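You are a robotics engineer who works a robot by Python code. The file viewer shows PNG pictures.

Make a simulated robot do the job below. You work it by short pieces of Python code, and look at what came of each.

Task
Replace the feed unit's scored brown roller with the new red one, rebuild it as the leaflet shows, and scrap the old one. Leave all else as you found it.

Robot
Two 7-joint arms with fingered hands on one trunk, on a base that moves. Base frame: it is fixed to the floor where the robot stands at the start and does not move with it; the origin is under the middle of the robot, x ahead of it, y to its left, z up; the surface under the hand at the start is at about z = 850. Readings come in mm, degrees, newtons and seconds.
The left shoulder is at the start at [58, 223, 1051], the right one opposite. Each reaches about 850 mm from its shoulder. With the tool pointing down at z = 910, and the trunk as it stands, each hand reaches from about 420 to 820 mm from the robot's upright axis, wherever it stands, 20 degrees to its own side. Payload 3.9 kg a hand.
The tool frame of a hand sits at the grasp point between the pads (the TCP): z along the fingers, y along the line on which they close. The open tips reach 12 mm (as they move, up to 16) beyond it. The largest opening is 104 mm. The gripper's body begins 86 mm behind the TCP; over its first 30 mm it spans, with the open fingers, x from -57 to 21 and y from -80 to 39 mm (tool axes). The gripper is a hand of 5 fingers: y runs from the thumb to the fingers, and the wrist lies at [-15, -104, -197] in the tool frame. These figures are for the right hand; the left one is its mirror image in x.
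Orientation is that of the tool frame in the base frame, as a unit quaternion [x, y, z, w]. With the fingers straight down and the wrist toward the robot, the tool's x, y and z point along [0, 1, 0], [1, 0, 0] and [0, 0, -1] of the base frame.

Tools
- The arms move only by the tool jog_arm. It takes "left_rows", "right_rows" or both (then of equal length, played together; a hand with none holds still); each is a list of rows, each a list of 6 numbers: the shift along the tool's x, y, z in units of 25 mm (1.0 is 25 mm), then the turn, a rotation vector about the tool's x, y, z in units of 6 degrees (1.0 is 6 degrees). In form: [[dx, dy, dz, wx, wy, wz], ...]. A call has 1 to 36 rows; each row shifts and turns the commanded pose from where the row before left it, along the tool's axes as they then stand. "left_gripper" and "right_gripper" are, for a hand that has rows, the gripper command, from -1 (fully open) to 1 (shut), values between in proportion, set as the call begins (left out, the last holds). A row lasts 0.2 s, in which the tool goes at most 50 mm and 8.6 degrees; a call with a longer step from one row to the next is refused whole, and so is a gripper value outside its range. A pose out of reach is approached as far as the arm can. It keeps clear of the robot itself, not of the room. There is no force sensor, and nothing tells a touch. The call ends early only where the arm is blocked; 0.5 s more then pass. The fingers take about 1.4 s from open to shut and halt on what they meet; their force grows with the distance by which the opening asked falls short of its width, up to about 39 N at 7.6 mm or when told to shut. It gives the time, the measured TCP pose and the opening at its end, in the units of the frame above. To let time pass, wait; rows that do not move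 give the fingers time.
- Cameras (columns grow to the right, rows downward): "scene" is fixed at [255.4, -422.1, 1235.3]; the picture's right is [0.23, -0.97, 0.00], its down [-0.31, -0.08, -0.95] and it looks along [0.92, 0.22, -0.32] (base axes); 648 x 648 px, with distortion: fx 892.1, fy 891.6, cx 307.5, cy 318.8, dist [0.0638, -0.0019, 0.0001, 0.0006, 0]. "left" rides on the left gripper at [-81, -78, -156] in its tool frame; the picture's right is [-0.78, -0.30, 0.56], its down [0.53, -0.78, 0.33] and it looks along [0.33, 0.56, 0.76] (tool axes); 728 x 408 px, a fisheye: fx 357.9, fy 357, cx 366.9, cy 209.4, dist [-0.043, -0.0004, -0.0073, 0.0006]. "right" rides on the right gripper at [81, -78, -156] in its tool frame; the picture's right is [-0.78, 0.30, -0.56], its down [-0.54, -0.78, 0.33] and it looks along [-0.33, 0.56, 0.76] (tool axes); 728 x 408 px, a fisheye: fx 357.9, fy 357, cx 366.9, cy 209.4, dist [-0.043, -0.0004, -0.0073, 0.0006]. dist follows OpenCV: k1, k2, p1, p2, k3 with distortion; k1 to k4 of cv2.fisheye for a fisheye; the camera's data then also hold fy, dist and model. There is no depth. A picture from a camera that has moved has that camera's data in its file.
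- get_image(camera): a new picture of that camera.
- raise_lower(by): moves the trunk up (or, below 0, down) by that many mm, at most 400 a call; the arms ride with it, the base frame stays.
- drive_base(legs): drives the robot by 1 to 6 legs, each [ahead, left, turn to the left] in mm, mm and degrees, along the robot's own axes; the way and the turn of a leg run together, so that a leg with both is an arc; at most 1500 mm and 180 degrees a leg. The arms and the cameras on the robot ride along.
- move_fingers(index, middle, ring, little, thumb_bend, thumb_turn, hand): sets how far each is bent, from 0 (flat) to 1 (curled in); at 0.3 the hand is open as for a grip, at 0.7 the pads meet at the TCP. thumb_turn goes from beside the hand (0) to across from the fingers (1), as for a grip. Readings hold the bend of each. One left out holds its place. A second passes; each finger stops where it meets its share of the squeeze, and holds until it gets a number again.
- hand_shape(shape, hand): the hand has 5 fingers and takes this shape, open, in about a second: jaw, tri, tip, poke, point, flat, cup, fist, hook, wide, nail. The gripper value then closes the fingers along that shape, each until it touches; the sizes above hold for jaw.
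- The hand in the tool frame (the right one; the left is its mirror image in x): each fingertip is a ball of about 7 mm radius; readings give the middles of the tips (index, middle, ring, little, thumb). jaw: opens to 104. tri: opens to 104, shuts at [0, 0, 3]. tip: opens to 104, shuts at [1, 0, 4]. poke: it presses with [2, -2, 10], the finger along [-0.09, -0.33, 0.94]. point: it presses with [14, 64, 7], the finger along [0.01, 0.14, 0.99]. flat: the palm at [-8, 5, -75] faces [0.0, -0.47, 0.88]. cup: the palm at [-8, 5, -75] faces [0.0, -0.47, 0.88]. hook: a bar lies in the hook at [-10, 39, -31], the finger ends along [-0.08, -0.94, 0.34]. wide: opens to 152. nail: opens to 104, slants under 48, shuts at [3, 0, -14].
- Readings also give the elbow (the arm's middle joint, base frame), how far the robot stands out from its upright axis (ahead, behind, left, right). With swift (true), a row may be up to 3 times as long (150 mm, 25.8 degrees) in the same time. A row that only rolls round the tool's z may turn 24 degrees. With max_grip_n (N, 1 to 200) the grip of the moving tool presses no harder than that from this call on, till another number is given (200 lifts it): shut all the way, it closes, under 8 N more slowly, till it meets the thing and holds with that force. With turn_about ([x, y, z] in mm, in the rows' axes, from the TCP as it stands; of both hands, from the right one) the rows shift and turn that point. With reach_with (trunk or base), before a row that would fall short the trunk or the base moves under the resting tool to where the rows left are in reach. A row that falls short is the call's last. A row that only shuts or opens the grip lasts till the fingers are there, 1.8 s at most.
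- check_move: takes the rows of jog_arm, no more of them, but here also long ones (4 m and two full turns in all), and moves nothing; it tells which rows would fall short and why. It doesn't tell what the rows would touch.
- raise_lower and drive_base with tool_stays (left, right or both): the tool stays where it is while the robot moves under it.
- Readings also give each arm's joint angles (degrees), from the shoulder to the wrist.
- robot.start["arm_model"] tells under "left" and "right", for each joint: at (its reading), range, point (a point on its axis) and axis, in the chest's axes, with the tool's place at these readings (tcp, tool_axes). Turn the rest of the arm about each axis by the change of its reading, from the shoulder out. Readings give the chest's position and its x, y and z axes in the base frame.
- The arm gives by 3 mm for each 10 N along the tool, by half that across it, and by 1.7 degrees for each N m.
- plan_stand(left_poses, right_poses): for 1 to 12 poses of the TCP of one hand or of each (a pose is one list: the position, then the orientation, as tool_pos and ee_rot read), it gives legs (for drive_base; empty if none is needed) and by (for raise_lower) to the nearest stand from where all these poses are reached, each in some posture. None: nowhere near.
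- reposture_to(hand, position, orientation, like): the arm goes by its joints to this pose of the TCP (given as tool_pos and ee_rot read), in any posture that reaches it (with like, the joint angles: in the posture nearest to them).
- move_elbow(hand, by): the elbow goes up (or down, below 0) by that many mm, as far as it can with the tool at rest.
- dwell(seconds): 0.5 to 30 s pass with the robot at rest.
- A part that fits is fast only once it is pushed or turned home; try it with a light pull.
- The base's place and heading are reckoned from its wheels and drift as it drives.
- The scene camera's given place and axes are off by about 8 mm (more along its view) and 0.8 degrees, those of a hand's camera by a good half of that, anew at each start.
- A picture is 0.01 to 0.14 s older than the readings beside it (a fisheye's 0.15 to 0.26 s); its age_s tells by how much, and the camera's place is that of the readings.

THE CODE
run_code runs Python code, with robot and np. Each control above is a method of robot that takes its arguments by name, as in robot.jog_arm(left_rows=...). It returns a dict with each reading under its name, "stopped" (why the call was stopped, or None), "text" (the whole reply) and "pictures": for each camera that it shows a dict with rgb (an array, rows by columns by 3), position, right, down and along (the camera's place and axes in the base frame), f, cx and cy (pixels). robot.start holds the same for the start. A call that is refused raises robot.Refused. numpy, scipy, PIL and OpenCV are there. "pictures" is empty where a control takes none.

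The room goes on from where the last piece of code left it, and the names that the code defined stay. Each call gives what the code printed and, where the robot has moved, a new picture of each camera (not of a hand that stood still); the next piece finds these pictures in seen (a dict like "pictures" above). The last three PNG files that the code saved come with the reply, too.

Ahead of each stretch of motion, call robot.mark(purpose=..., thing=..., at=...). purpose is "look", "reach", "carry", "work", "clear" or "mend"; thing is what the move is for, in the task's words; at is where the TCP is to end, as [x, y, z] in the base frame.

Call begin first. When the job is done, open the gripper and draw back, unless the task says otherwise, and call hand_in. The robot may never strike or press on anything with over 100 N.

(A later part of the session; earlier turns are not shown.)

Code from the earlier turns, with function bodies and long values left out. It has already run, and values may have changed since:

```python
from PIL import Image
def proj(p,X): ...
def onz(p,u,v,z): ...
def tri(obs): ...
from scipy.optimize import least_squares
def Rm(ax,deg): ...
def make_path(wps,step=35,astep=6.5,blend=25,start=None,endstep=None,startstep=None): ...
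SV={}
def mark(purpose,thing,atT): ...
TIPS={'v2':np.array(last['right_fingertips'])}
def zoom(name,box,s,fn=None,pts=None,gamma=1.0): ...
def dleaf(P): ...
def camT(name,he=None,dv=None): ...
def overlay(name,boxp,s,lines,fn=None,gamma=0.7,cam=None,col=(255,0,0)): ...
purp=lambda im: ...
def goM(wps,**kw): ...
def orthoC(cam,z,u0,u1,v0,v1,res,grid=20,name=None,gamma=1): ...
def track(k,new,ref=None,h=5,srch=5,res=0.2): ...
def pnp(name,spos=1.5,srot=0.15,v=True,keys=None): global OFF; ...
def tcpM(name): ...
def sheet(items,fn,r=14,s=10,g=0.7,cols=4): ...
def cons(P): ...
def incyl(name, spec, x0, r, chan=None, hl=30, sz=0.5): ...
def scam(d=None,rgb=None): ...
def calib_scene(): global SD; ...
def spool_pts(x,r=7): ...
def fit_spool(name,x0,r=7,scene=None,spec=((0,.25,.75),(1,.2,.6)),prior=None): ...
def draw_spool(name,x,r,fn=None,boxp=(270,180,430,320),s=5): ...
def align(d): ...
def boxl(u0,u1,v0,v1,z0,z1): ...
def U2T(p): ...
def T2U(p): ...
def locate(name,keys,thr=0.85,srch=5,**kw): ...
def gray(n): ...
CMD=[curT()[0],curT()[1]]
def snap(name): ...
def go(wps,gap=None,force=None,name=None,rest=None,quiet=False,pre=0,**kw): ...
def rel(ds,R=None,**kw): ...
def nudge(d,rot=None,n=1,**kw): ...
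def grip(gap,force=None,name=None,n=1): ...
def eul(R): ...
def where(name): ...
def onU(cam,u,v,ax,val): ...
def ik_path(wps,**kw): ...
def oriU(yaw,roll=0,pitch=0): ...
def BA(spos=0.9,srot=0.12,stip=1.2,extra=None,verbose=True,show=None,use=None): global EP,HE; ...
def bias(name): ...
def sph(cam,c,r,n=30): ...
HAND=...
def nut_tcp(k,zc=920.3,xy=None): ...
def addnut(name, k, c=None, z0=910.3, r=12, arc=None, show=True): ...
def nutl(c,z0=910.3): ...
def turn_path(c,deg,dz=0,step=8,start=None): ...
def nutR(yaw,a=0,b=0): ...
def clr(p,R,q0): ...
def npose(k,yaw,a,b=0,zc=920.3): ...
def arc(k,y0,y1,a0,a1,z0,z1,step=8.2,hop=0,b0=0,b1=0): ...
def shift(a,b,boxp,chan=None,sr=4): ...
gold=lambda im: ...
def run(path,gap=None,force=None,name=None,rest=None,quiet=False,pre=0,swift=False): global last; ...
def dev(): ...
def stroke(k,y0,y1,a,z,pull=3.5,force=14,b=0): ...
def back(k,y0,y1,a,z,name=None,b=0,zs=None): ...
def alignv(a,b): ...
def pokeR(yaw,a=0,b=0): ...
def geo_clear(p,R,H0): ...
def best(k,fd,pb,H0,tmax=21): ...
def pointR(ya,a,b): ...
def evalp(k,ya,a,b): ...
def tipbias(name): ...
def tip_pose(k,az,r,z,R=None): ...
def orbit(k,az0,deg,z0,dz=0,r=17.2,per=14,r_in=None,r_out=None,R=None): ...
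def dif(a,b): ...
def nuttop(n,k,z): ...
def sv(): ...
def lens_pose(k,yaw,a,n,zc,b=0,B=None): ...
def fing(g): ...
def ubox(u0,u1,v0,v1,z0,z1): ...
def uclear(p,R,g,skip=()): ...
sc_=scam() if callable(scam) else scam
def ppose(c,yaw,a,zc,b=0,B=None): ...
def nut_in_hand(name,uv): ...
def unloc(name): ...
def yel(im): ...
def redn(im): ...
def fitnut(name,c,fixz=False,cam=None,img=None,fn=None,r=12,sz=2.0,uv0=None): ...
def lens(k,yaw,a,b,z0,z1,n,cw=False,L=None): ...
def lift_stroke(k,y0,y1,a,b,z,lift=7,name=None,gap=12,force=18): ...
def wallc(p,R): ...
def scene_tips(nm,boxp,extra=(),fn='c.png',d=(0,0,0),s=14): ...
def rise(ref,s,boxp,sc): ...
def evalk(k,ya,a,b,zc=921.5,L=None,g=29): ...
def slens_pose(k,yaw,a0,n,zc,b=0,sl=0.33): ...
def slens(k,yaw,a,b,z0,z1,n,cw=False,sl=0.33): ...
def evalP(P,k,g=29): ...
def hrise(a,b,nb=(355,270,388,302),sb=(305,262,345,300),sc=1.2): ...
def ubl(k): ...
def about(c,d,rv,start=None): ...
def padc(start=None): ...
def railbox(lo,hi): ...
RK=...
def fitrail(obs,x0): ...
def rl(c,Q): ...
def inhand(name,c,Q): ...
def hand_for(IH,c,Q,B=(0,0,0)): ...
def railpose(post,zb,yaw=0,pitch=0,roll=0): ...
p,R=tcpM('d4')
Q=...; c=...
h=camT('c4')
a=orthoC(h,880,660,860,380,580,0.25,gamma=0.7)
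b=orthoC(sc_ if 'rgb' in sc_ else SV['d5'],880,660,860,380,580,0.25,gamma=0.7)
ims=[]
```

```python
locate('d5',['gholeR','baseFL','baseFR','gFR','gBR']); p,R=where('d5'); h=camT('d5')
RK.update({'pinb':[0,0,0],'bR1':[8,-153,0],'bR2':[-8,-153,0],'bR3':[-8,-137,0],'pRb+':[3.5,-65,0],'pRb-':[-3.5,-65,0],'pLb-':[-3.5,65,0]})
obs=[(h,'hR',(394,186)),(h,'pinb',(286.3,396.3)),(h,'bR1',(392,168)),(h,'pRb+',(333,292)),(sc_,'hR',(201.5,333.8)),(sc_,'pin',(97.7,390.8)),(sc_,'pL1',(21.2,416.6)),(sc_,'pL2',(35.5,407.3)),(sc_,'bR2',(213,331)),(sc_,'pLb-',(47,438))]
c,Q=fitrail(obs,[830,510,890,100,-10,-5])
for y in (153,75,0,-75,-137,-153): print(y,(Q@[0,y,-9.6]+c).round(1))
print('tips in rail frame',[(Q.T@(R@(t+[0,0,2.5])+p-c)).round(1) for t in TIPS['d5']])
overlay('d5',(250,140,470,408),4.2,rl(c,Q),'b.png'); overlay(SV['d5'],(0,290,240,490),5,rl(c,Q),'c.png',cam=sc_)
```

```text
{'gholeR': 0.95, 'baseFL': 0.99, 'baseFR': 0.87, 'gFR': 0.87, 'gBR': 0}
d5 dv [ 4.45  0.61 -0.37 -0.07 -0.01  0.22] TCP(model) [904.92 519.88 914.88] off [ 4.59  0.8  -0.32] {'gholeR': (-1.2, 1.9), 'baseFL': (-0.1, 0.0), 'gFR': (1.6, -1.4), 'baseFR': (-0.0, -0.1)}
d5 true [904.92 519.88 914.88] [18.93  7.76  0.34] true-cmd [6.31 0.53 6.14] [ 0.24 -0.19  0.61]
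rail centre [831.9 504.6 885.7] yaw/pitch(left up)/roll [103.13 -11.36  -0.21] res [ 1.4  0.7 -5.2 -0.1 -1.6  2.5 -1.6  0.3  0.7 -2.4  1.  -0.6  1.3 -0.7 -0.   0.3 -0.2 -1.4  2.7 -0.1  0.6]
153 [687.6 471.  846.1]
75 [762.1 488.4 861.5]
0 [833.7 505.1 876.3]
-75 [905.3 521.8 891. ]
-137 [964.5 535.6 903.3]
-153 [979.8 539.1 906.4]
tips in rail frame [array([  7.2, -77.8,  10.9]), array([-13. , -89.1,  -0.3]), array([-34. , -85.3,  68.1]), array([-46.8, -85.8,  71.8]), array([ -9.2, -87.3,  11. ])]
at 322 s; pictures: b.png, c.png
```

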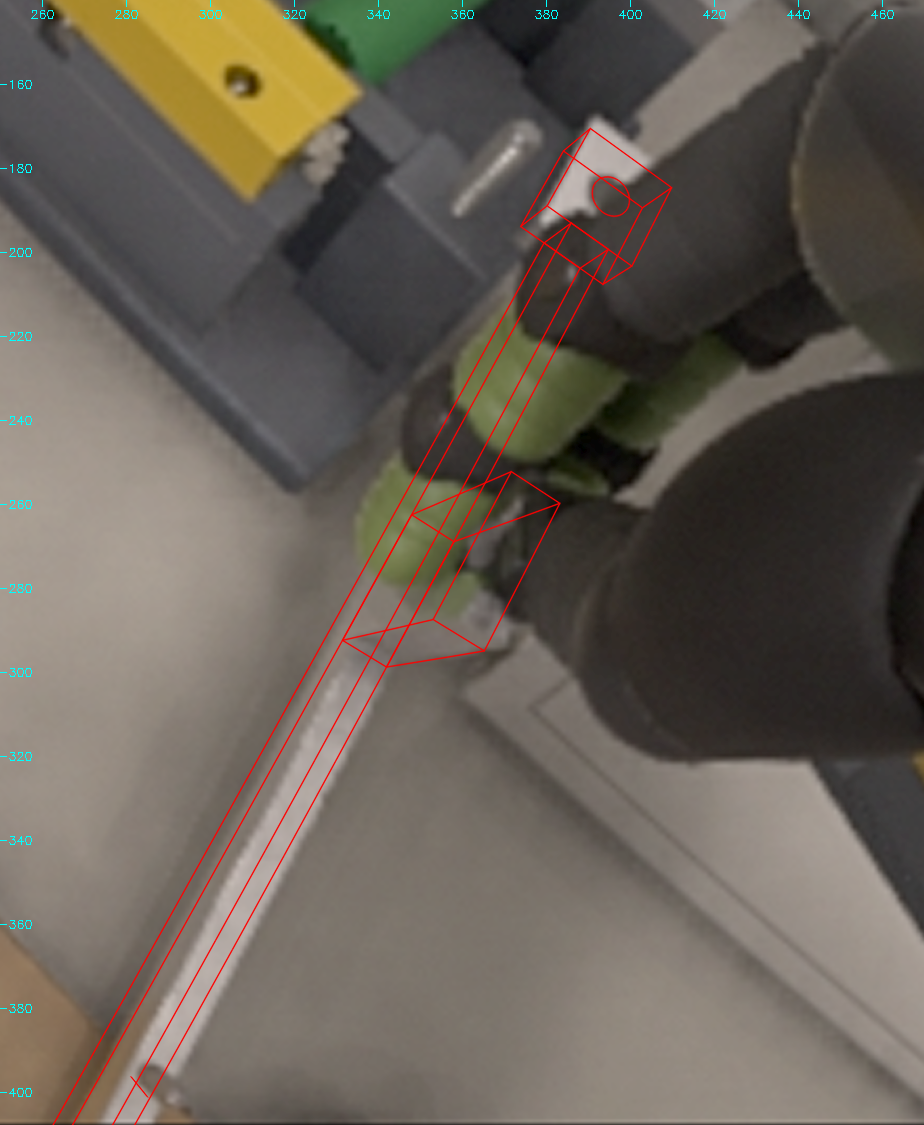

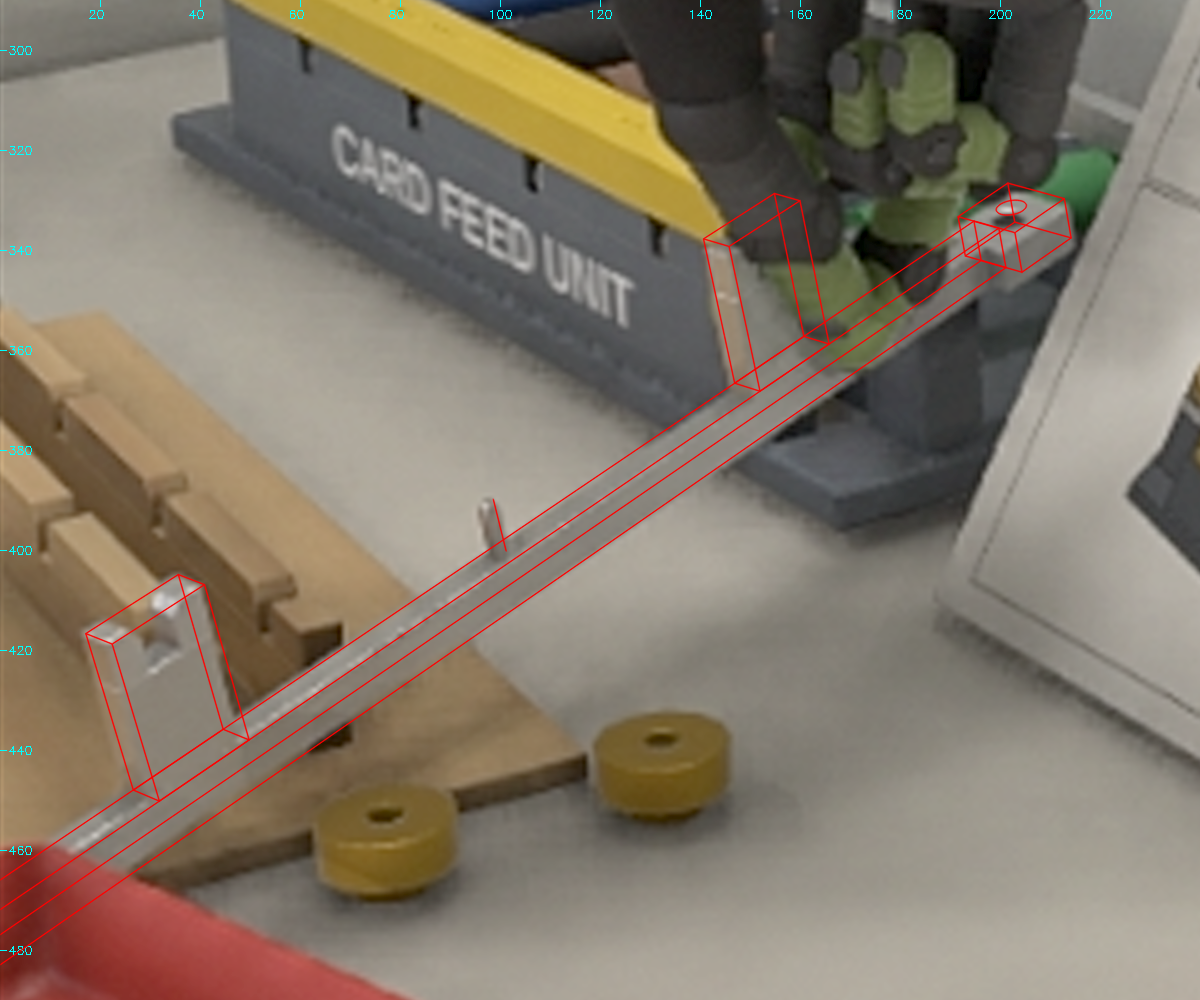

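```python
unloc('d5'); p,R=tcpM('d5')
def cQ(c,yaw,pitch=0,roll=0): return np.array(c,float),Rm('z',yaw)@Rm('x',pitch)@Rm('y',roll)
c,Q=cQ((829.5,505.5,885.8),102.3,-10.0,-3); IH=inhand('d5',c,Q); B5=np.array([0.5,-1,2.0])
W=[hand_for(IH,*cQ((824,501,888),101,-9.6,-3),B5),hand_for(IH,*cQ((772,493,882),94.5,-7.3,-1),B5),hand_for(IH,*cQ((752,487,867),90.3,-2,0),B5)]
path=make_path(W,start=CMD,step=11,astep=1.8,blend=10,startstep=4,endstep=3)
w=ik_path(path); print(len(path))
for p_,R_ in path:
    Q_=R_@IH[1]; c_=p_+B5+R_@IH[0]; blk=np.array([Q_@[x,-153,z]+c_ for x in (-8,8) for z in (0,-9.6)])
    print((Q_@[0,153,-9.6]+c_).round(0),(Q_@[0,-153,-9.6]+c_).round(0),'leaf',round(dleaf(blk).min()),round(geo_clear(p_+B5,R_,HAND)))
```

```text
5 rows; leaflet 33 wall 161 ikerr 0.0 end q [ 41. 110. -77. 126.  41. -44.  99.] elbow [ 668.  220. 1275.]
12
[680. 474. 849.] [975. 534. 901.] leaf 38 30
[674. 473. 853.] [971. 529. 903.] leaf 31 33
[664. 475. 853.] [962. 524. 901.] leaf 24 38
[653. 477. 853.] [952. 519. 899.] leaf 18 44
[642. 478. 853.] [943. 515. 896.] leaf 14 51
[631. 480. 853.] [933. 510. 894.] leaf 13 58
[622. 482. 852.] [925. 505. 890.] leaf 15 63
[615. 483. 853.] [919. 500. 884.] leaf 16 64
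[610. 484. 853.] [915. 496. 877.] leaf 17 63
[605. 485. 852.] [910. 492. 870.] leaf 17 63
[601. 486. 852.] [907. 489. 865.] leaf 18 63
[599. 486. 852.] [905. 488. 863.] leaf 18 63
at 322 s; pictures: none, as the robot has not moved
```

```python
mark('mend','front rail',path[-1][0])
run(path[:4],name='d6'); p,R=tcpM('d6'); Q=R@IH[1]; c=p+R@IH[0]
overlay('d6',(250,140,470,408),4.2,rl(c,Q),'b.png'); overlay(SV['d6'],(0,290,240,490),5,rl(c,Q),'c.png',cam=sc_)
```

```text
t 323.6 TCP [872.97 504.99 912.9 ] yaw/roll/pitch [14.81  7.15  1.17] gap 0.0 stopped None
  q [41.8, 111.2, -73.9, 121.4, 40.3, -35.5, 90.6] elbow [ 670.74  222.48 1279.  ] chest [ 243.82  546.24 1200.4 ]
  tips [[9.7, -1.9, 0.3], [-8.3, 10.9, 7.2], [-24.6, -3.9, -63.5], [-37.0, -5.8, -70.2], [-4.7, 8.0, -2.0]] [0.72, 0.64, 1.0, 1.0, 0.73, 1.0]
  read-cmd [ 0.06 -2.23  1.89] [0.35 0.08 0.41]
at 324 s; pictures: scene, right, b.png, c.png
```

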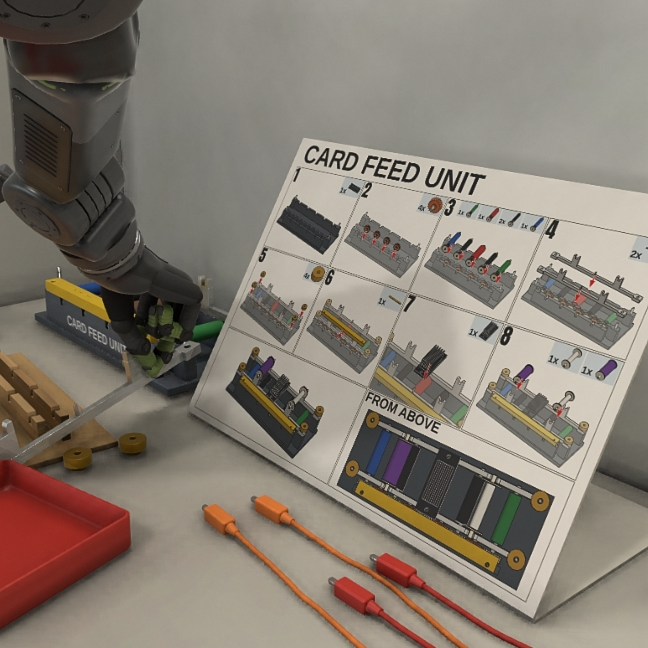

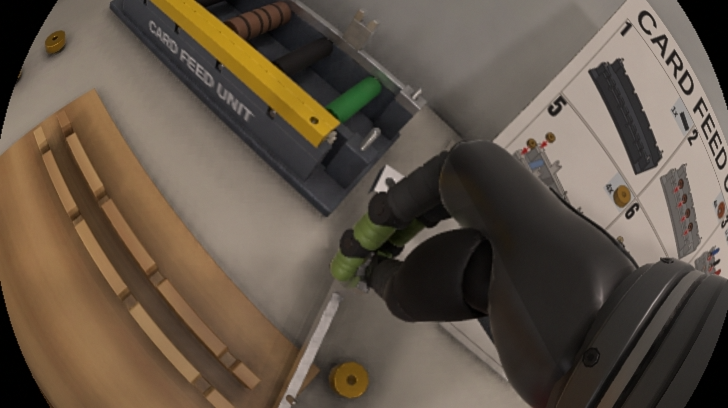

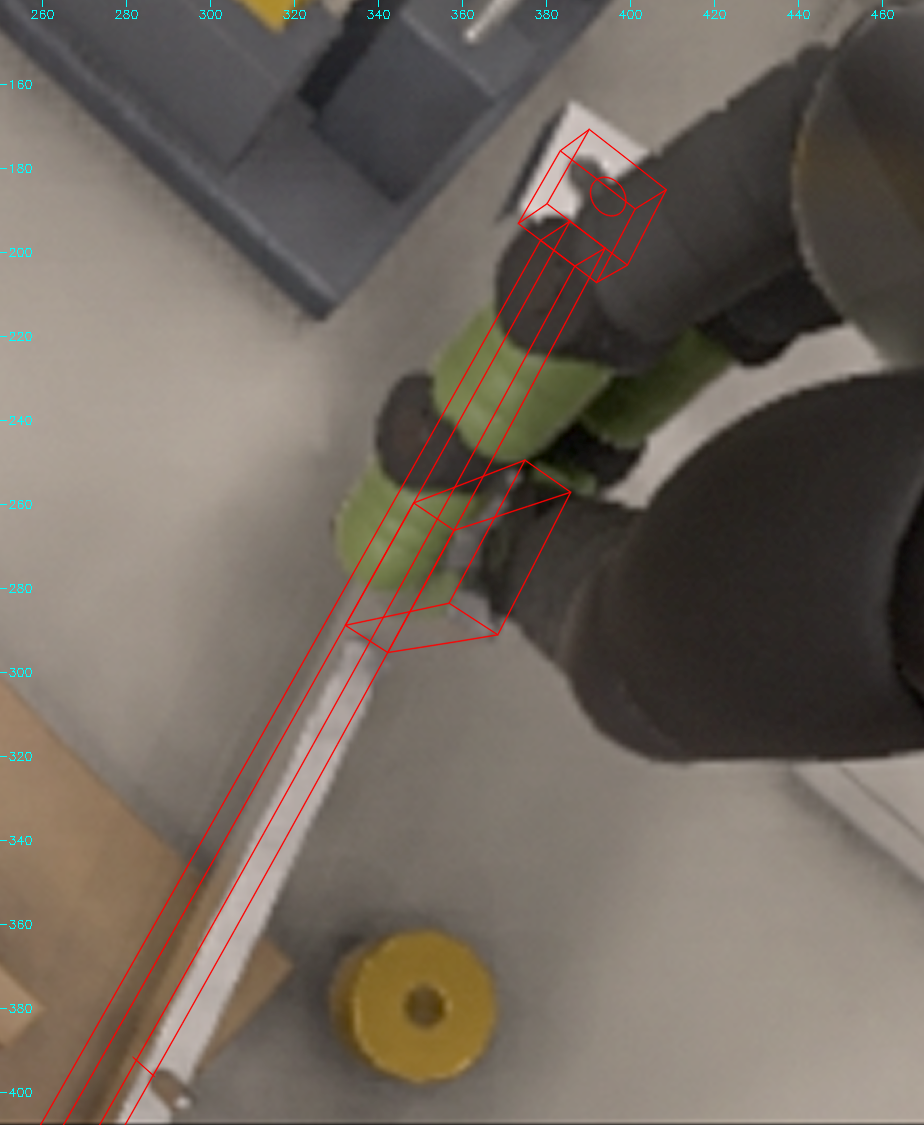

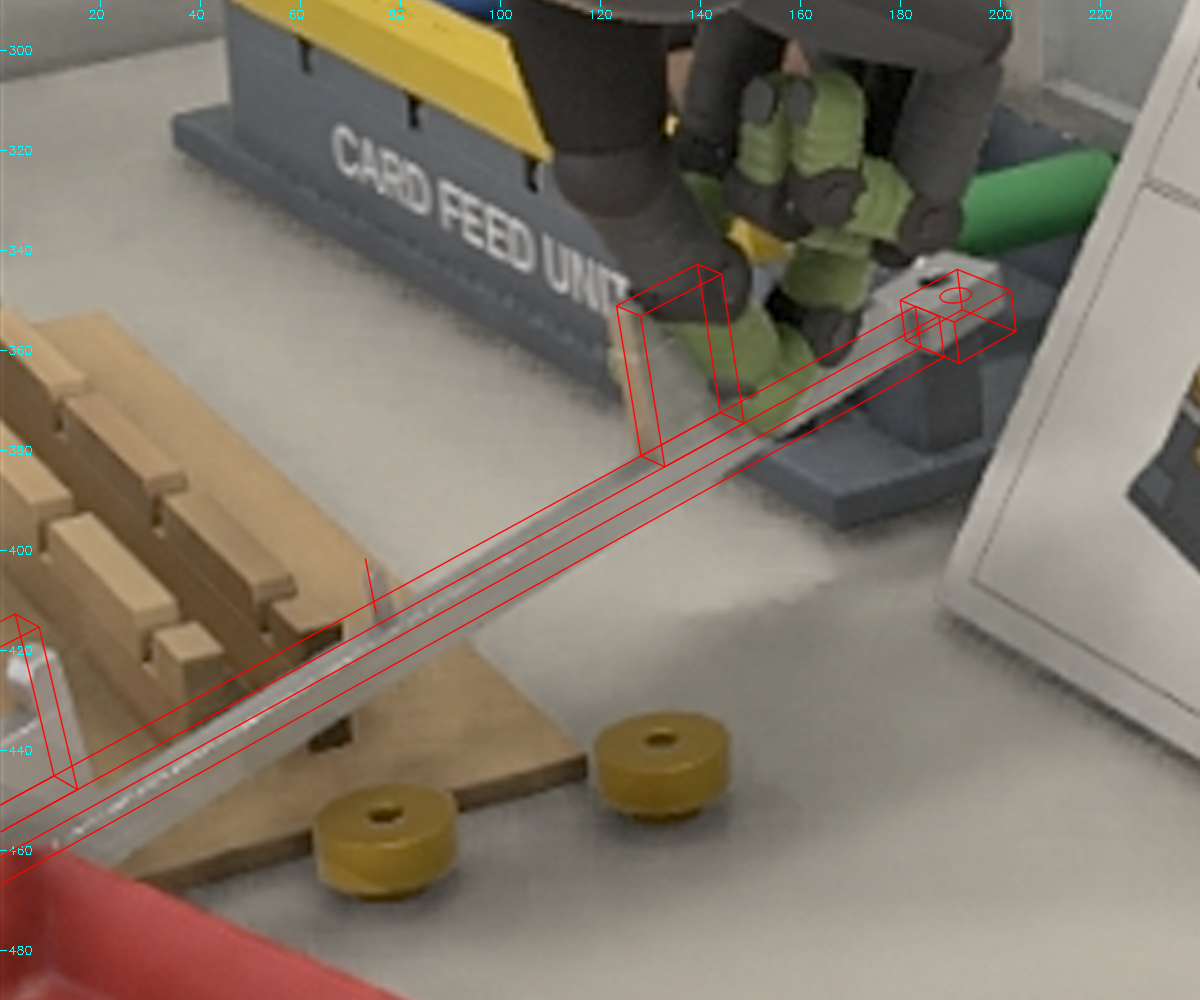

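```python
h=camT('d6'); p,R=tcpM('d6')
def fitrail2(obs,x0,zend=None,roll=(0,4)):
    def f(x):
        Q=Rm('z',x[3])@Rm('x',x[4])@Rm('y',x[5]); r=[proj(cam,Q@RK[k]+x[:3])[0]-uv for cam,k,uv in obs]+[[(x[5]-roll[0])/roll[1]]]
        if zend is not None: r+=[[((Q@[0,153,-9.6])[2]+x[2]-zend)*2]]
        return np.concatenate(r)
    s=least_squares(f,x0,loss='soft_l1',f_scale=1); x=s.x; print('rail centre',x[:3].round(1),'ypr',x[3:].round(2),'res',f(x).round(1)); return x[:3],Rm('z',x[3])@Rm('x',x[4])@Rm('y',x[5])
c,Q=fitrail2([(h,'hR',(389.5,181)),(h,'bR1',(386,164)),(h,'pinb',(289.5,397.5)),(h,'pRb+',(332.5,292.5)),(sc_,'hR',(187,346)),(sc_,'pin',(75.5,404)),(sc_,'pL2',(6,420.5))],[800,498,885,101,-10,-3],zend=850.5)
print((Q@[0,153,-9.6]+c).round(0),(Q@[0,-153,-9.6]+c).round(0))
IH=inhand('d6',c,Q); B6=bias('d6')
W=[hand_for(IH,*cQ((776,494,884),94,-7.5,-1),B6),hand_for(IH,*cQ((753,487.5,868),88.5,-2.2,0),B6)]
path=make_path(W,start=CMD,step=10,astep=2.0,blend=10,startstep=4,endstep=3)
w=ik_path(path); print(len(path))
for p_,R_ in path:
    Q_=R_@IH[1]; c_=p_+B6+R_@IH[0]; blk=np.array([Q_@[x,-153,z]+c_ for x in (-8,8) for z in (0,-9.6)])
    print((Q_@[0,153,-9.6]+c_).round(0),(Q_@[0,-153,-9.6]+c_).round(0),'leaf',round(dleaf(blk).min()))
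```

```text
rail centre [800.5 490.6 885.7] ypr [102.64  -9.73   0.38] res [ 0.8  0.7 -1.5  1.7 -0.1  0.1  0.4 -1.4 -0.8 -0.7 -0.4 -0.4  0.8 -0.3  0.1 -0.2]
[655. 458. 850.] [949. 524. 902.]
5 rows; leaflet 47 wall 183 ikerr 0.0 end q [ 43. 110. -79. 126.  41. -45. 105.] elbow [ 669.  217. 1272.]
10
[651. 462. 851.] [947. 521. 901.] leaf 21
[646. 466. 851.] [944. 518. 900.] leaf 17
[639. 472. 852.] [939. 514. 898.] leaf 14
[633. 477. 853.] [934. 510. 896.] leaf 13
[627. 483. 853.] [929. 505. 894.] leaf 13
[620. 485. 854.] [924. 500. 888.] leaf 14
[613. 487. 854.] [918. 495. 880.] leaf 16
[607. 489. 853.] [912. 489. 873.] leaf 17
[603. 491. 853.] [908. 486. 867.] leaf 18
[601. 491. 853.] [906. 483. 864.] leaf 18
at 324 s; pictures: none, as the robot has not moved
```

```python
print('tray',shift(SV['r0'],SV['d6'],(100,495,135,555),None,sr=3))
run(path,name='d7'); p,R=tcpM('d7'); Q=R@IH[1]; c=p+R@IH[0]
print('tray',shift(SV['r0'],SV['d7'],(100,495,135,555),None,sr=3))
overlay('d7',(250,140,470,408),4.2,rl(c,Q),'b.png'); overlay(SV['d7'],(0,330,240,500),5,rl(c,Q),'c.png',cam=sc_)
```

```text
tray (0.96, 1.01, 1.0)
t 326.1 TCP [830.57 485.9  884.9 ] yaw/roll/pitch [0.91 7.67 6.92] gap 0.0 stopped None
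  q [42.6, 110.7, -78.5, 126.1, 41.4, -44.4, 104.1] elbow [ 668.43  217.57 1275.9 ] chest [ 243.74  546.18 1200.4 ]
  tips [[8.3, 1.9, 2.5], [-9.0, 11.0, 7.9], [-25.0, -5.6, -59.0], [-35.7, -8.4, -63.7], [-5.4, 7.1, -0.9]] [0.72, 0.64, 0.98, 0.98, 0.7, 1.0]
  read-cmd [0.88 0.07 1.51] [-0.08 -0.02  0.3 ]
tray (1.09, 1.07, 1.0)
at 326 s; pictures: scene, right, b.png, c.png
```

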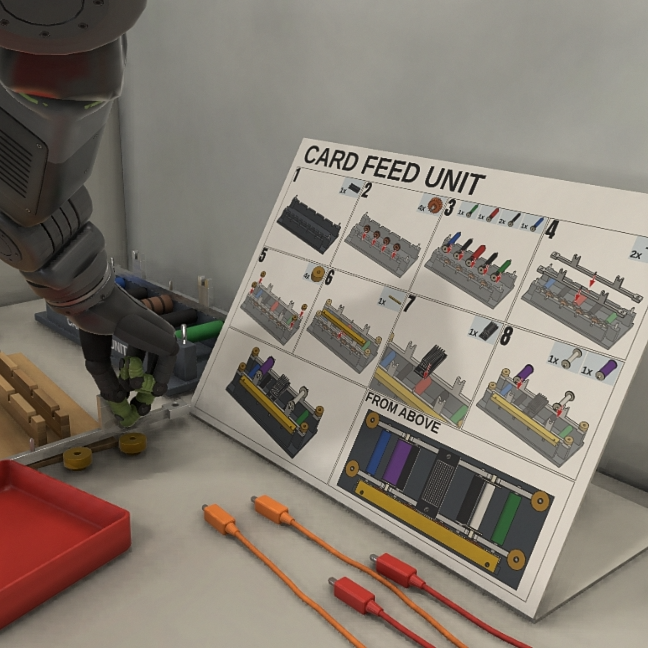

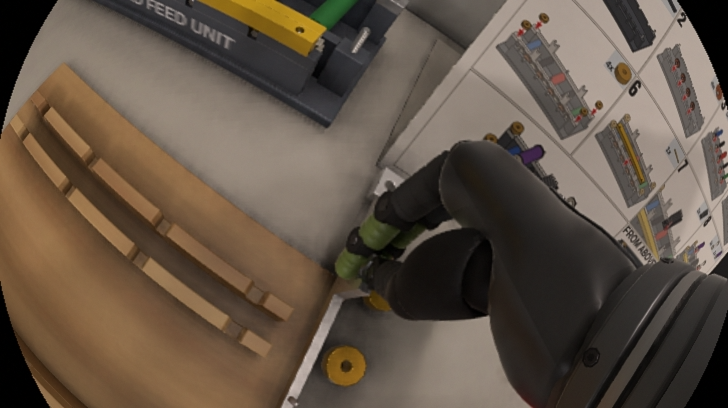

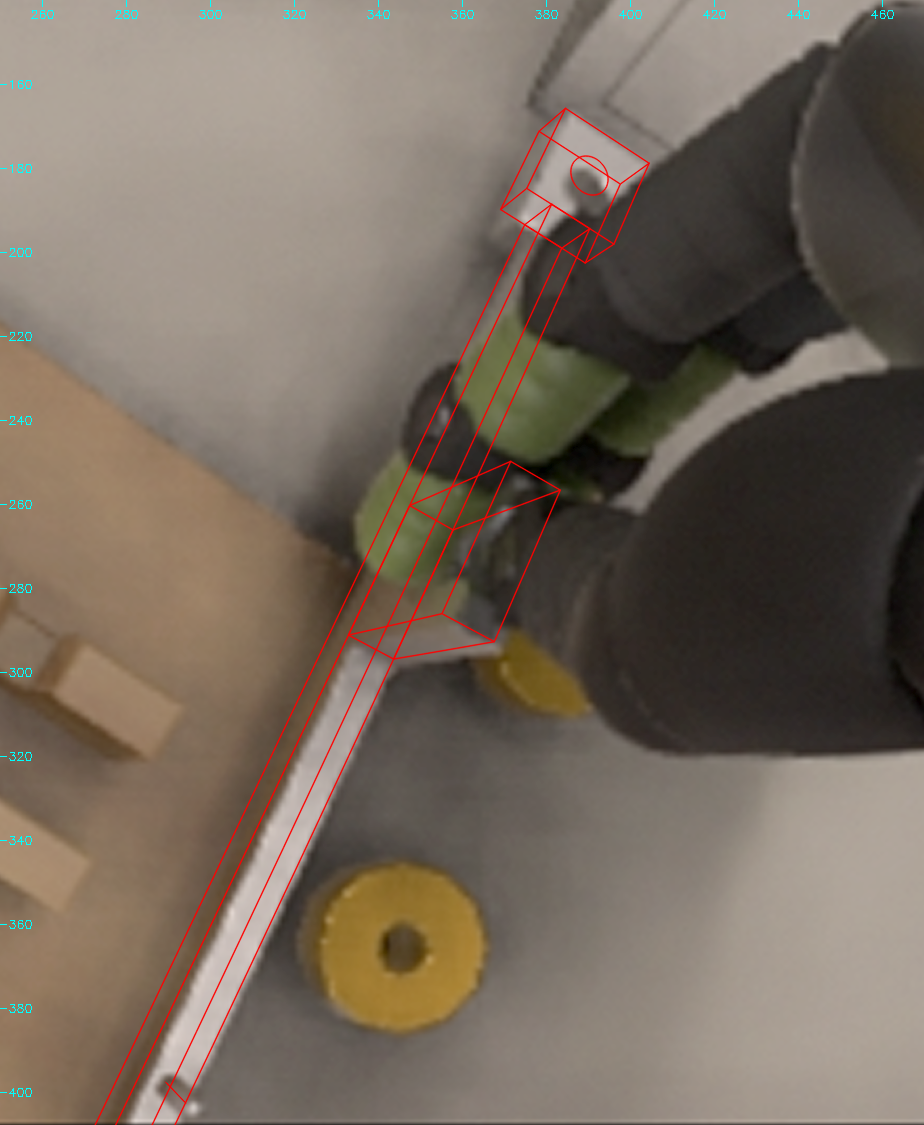

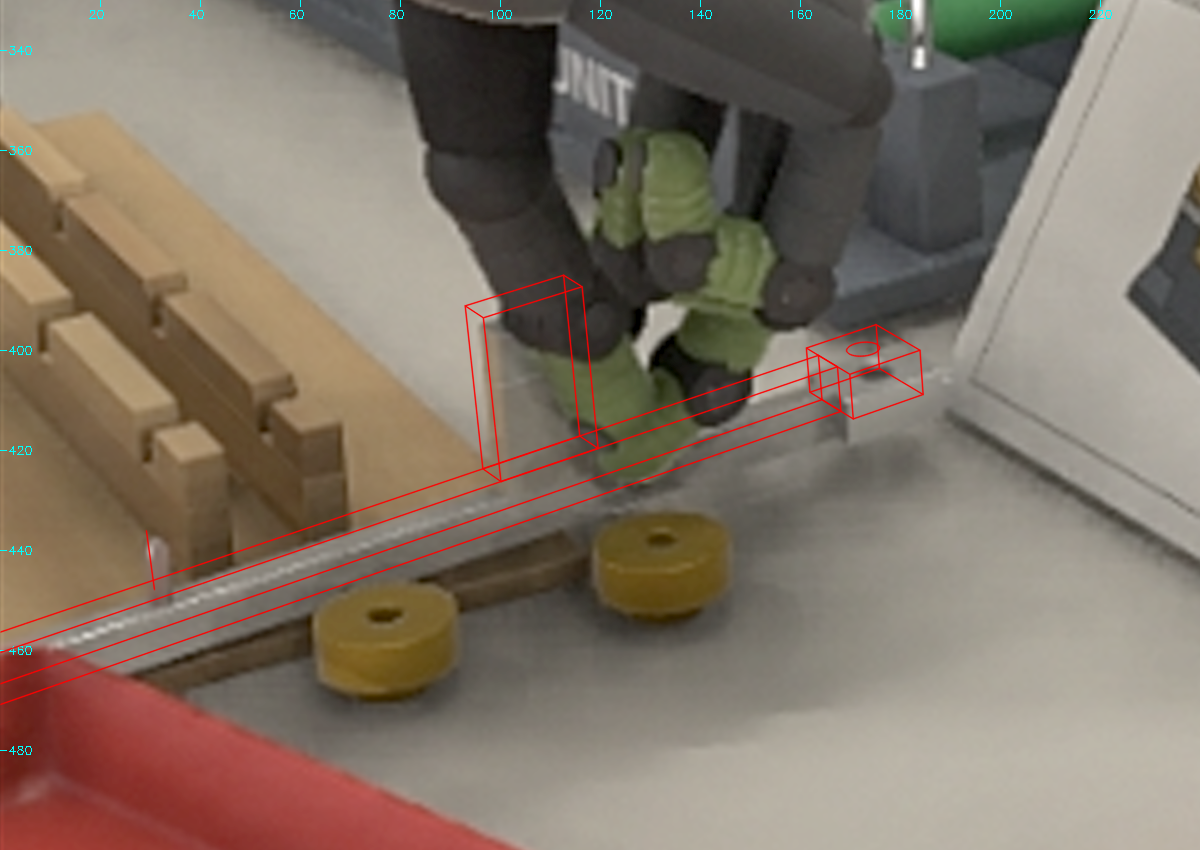

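```python
h=camT('d7'); p,R=tcpM('d7')
c,Q=fitrail2([(h,'hR',(389.3,184.5)),(h,'bR1',(385,166)),(h,'pinb',(290.5,398.5)),(h,'pRb+',(333,294)),(sc_,'hR',(175,404.5)),(sc_,'pin',(31,438))],[754,487,866,89,-2,0],zend=850.2)
print((Q@[0,153,-9.6]+c).round(1),(Q@[0,-75,-9.6]+c).round(1),(Q@[0,-153,-9.6]+c).round(1))
dz=850-(Q@[0,-75,-9.6]+c)[2]; print(dz); dz=float(np.clip(dz,-10,-5))
go([about(padc(),[-1,-0.5,dz],[0,np.degrees(-dz/228),0])],step=4,astep=1,endstep=2,name='d8')
grip(44,name='d9',n=4)
Image.fromarray(np.vstack([zoom(SV[n],(0,360,240,480),5) for n in ('d8','d9')])).save('c.png'); zoom('d9',(250,140,470,408),4.2,'b.png',gamma=0.7)
```

```text
rail centre [753.8 488.  865.2] ypr [88.79 -1.98 -1.47] res [ 0.6  0.1 -0.6  2.6  0.2 -0.7  0.5 -1.3 -1.6 -1.5 -0.7  1.6 -0.4  0.2]
[601.2 491.5 850.3] [829.  486.6 858.2] [907.  485.  860.9]
-8.181462585907525
t 327.8 TCP [830.37 483.92 881.1 ] yaw/roll/pitch [1.02 8.15 8.63] gap 0.0 stopped None
  q [41.8, 110.3, -78.0, 124.3, 44.7, -42.5, 101.6] elbow [ 671.21  222.68 1276.6 ] chest [ 242.36  547.29 1199.8 ]
  tips [[8.3, 1.9, 2.5], [-8.2, 11.2, 6.9], [-25.0, -5.6, -59.0], [-35.7, -8.1, -65.0], [-6.0, 6.1, -1.3]] [0.72, 0.64, 0.98, 0.99, 0.7, 1.0]
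  read-cmd [ 1.48 -1.4   5.92] [ 0.42 -0.38  0.33]
t 329.8 TCP [831.57 484.64 876.9 ] yaw/roll/pitch [0.87 8.06 8.92] gap 45.1 stopped None
  q [41.8, 110.1, -78.6, 124.4, 43.7, -42.5, 102.3] elbow [ 672.58  221.07 1273.9 ] chest [ 243.15  546.5  1199.9 ]
  tips [[9.4, 30.2, 3.3], [-8.3, 29.4, 3.8], [-25.3, -7.6, -54.8], [-37.6, -9.3, -62.1], [-0.4, -29.5, 2.9]] [0.52, 0.53, 0.95, 0.96, 0.54, 1.0]
  read-cmd [ 2.68 -0.68  1.72] [ 0.3  -0.07  0.2 ]
at 330 s; pictures: scene, right, c.png, b.png
```

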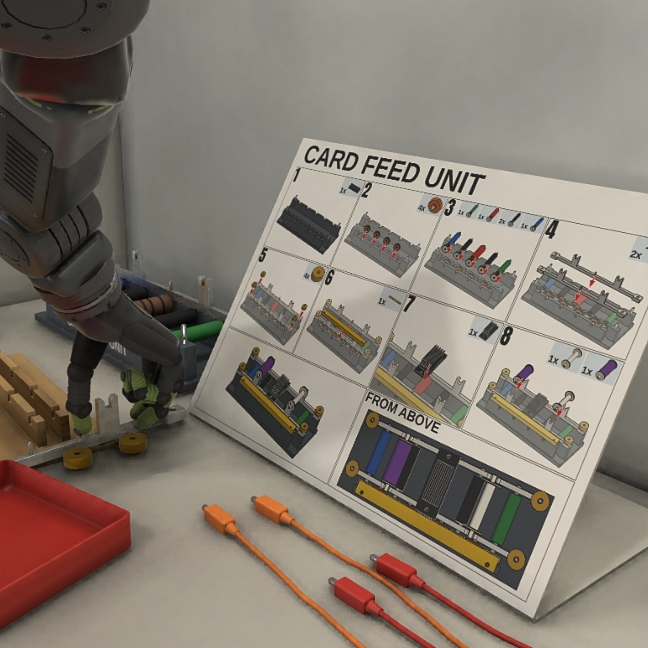

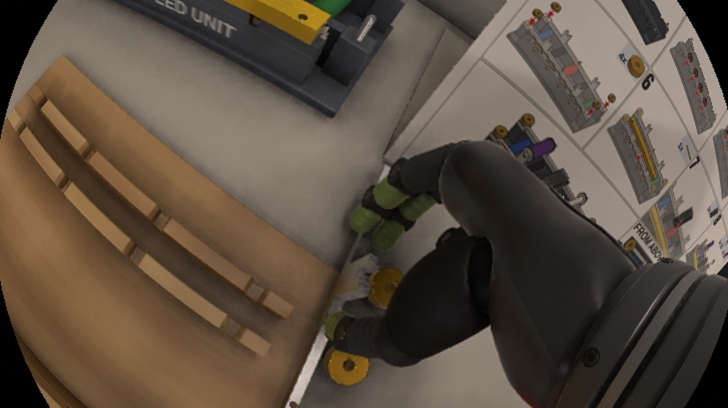

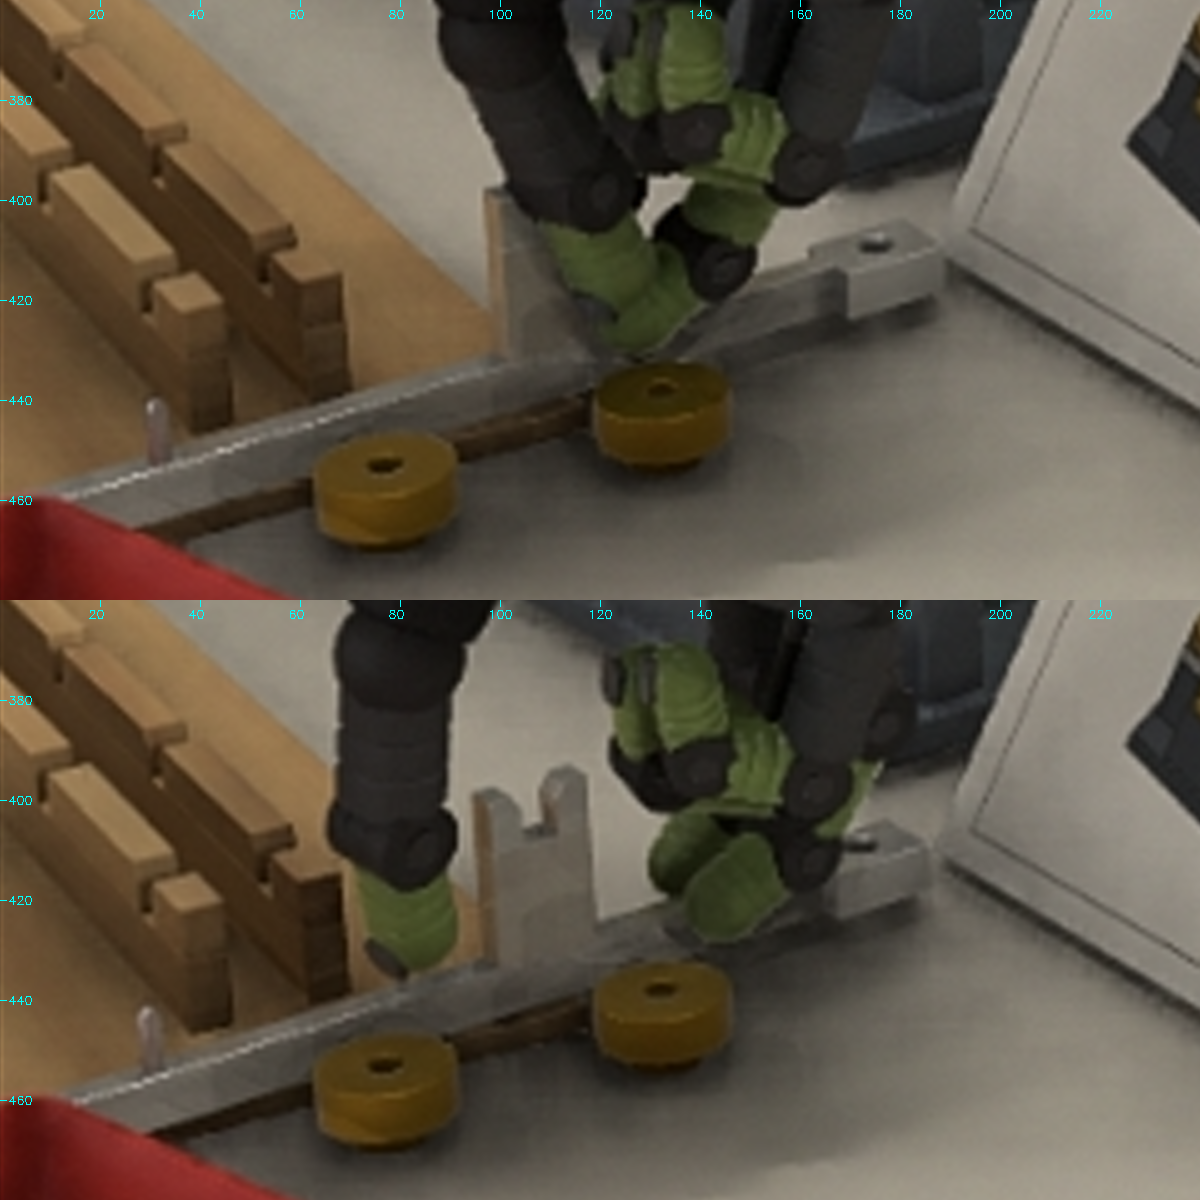

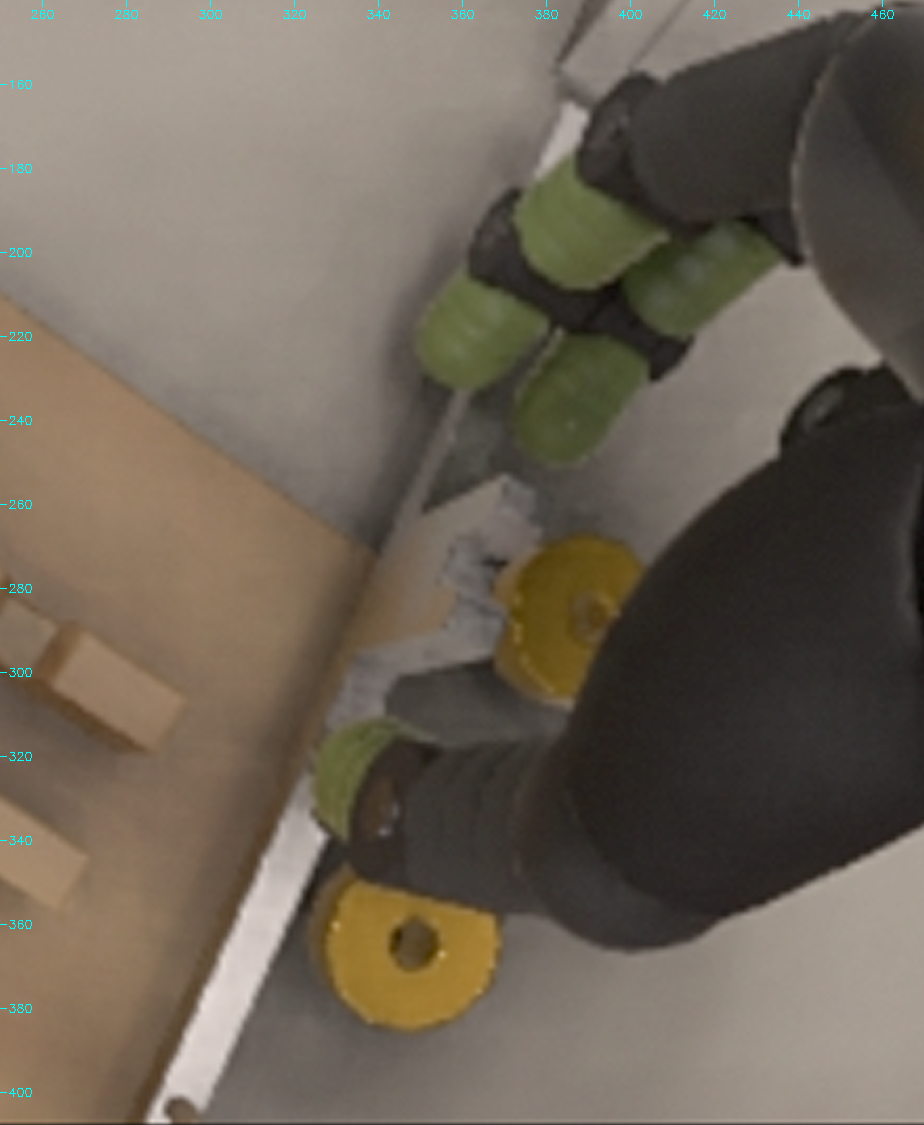

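```python
h=camT('d9')
obs=[(h,'bR1',(384.5,163.5)),(h,'pinb',(292.5,404)),(h,'pRb+',(334,295)),(sc_,'hR',(172,408.5)),(sc_,'pin',(30,442.5)),(sc_,'pR1',(98.3,398.6)),(sc_,'pR2',(113,394.5))]
c,Q=fitrail2(obs,[754,487,862,89,0,0],roll=(0,1))
for y in (153,0,-153): print((Q@[0,y,-9.6]+c).round(1))
print([ (k,tri([(h,*uv),(sc_,*uv2)])[0].round(1)) for k,uv,uv2 in (('nutBR',(348,364.7),(76.7,453)),('nutFR',(390,288),(132.1,437.8)))])
overlay(SV['d9'],(0,380,200,480),7,rl(c,Q),'c.png',cam=sc_); zoom(SV['d9'],(0,380,200,480),7,'a.png',gamma=0.8)
zoom(SV['d3'],(100,250,180,320),14,'b.png')
```

```text
rail centre [752.2 485.8 863.4] ypr [89.93 -0.71 -0.23] res [-0.4  2.7  0.2 -1.1  0.1  0.2 -0.1 -0.7  0.   0.1  0.5 -0.3 -0.5 -0.3 -0.2]
[599.3 486.1 851.9]
[752.3 485.9 853.8]
[905.3 485.7 855.8]
[('nutBR', array([784.5, 465.1, 861.8])), ('nutFR', array([836.6, 459. , 862.2]))]
at 330 s; pictures: c.png, a.png, b.png
```

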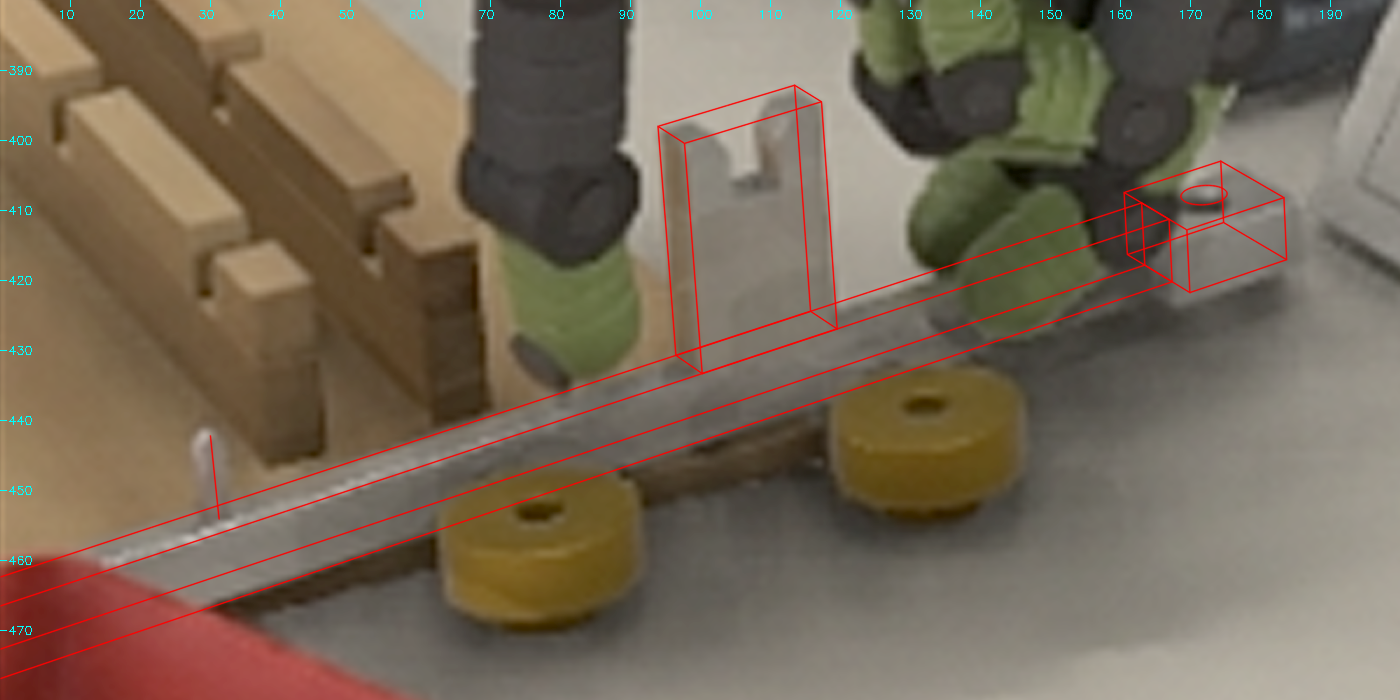

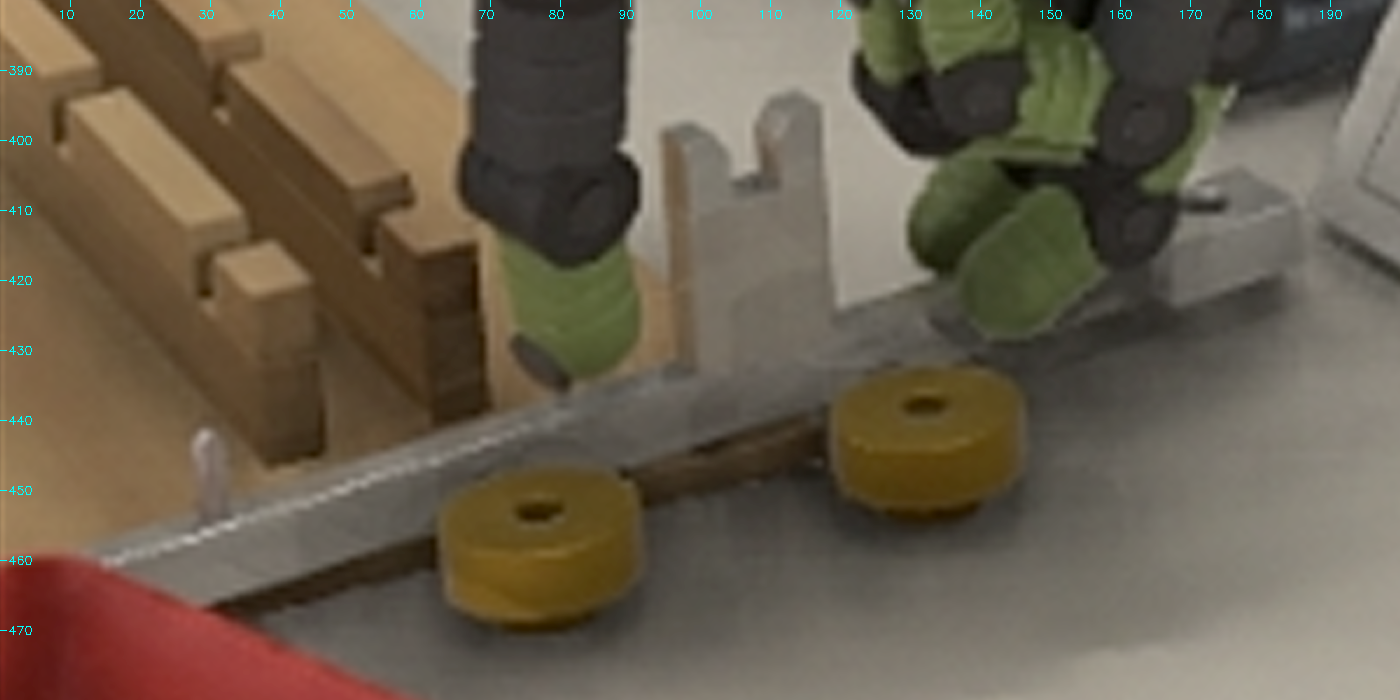

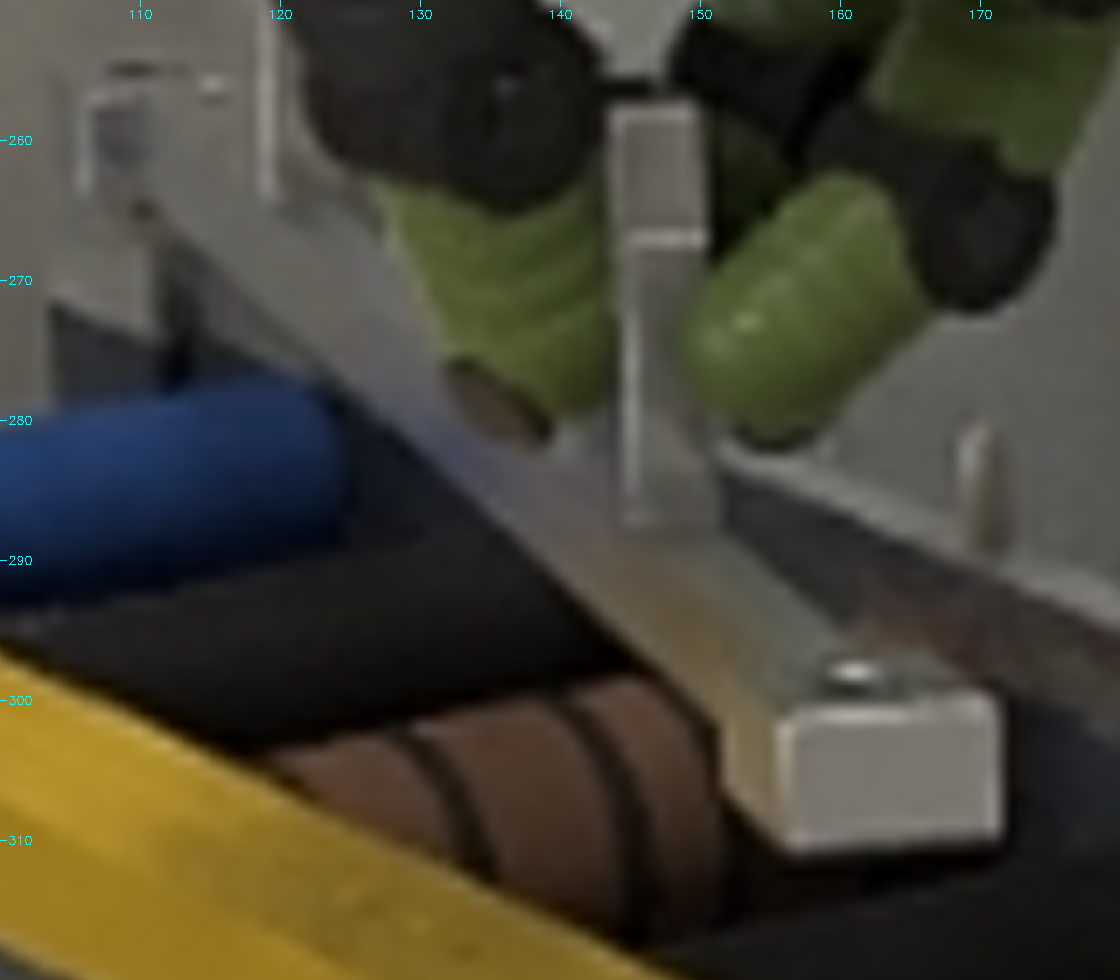

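```python
ims=[orthoC(camT(n),854,700,960,440,880,0.6,grid=40,gamma=0.7) for n in ('d3','d4','d6','d9')]
Image.fromarray(np.vstack([np.hstack(ims[:2]),np.hstack(ims[2:])])).save('a.png')
Image.fromarray(np.hstack([zoom(SV[n],(0,330,160,480),4.5) for n in ('d3','d4')])).save('b.png')
print(onz(sc_,137.5,419,854),onz(sc_,117.5,440.5,854),onz(sc_,19,352.5,854))
```

```text
[870.19 506.05 854.  ] [831.71 477.47 854.  ] [860.05 751.17 854.  ]
at 330 s; pictures: a.png, b.png
```

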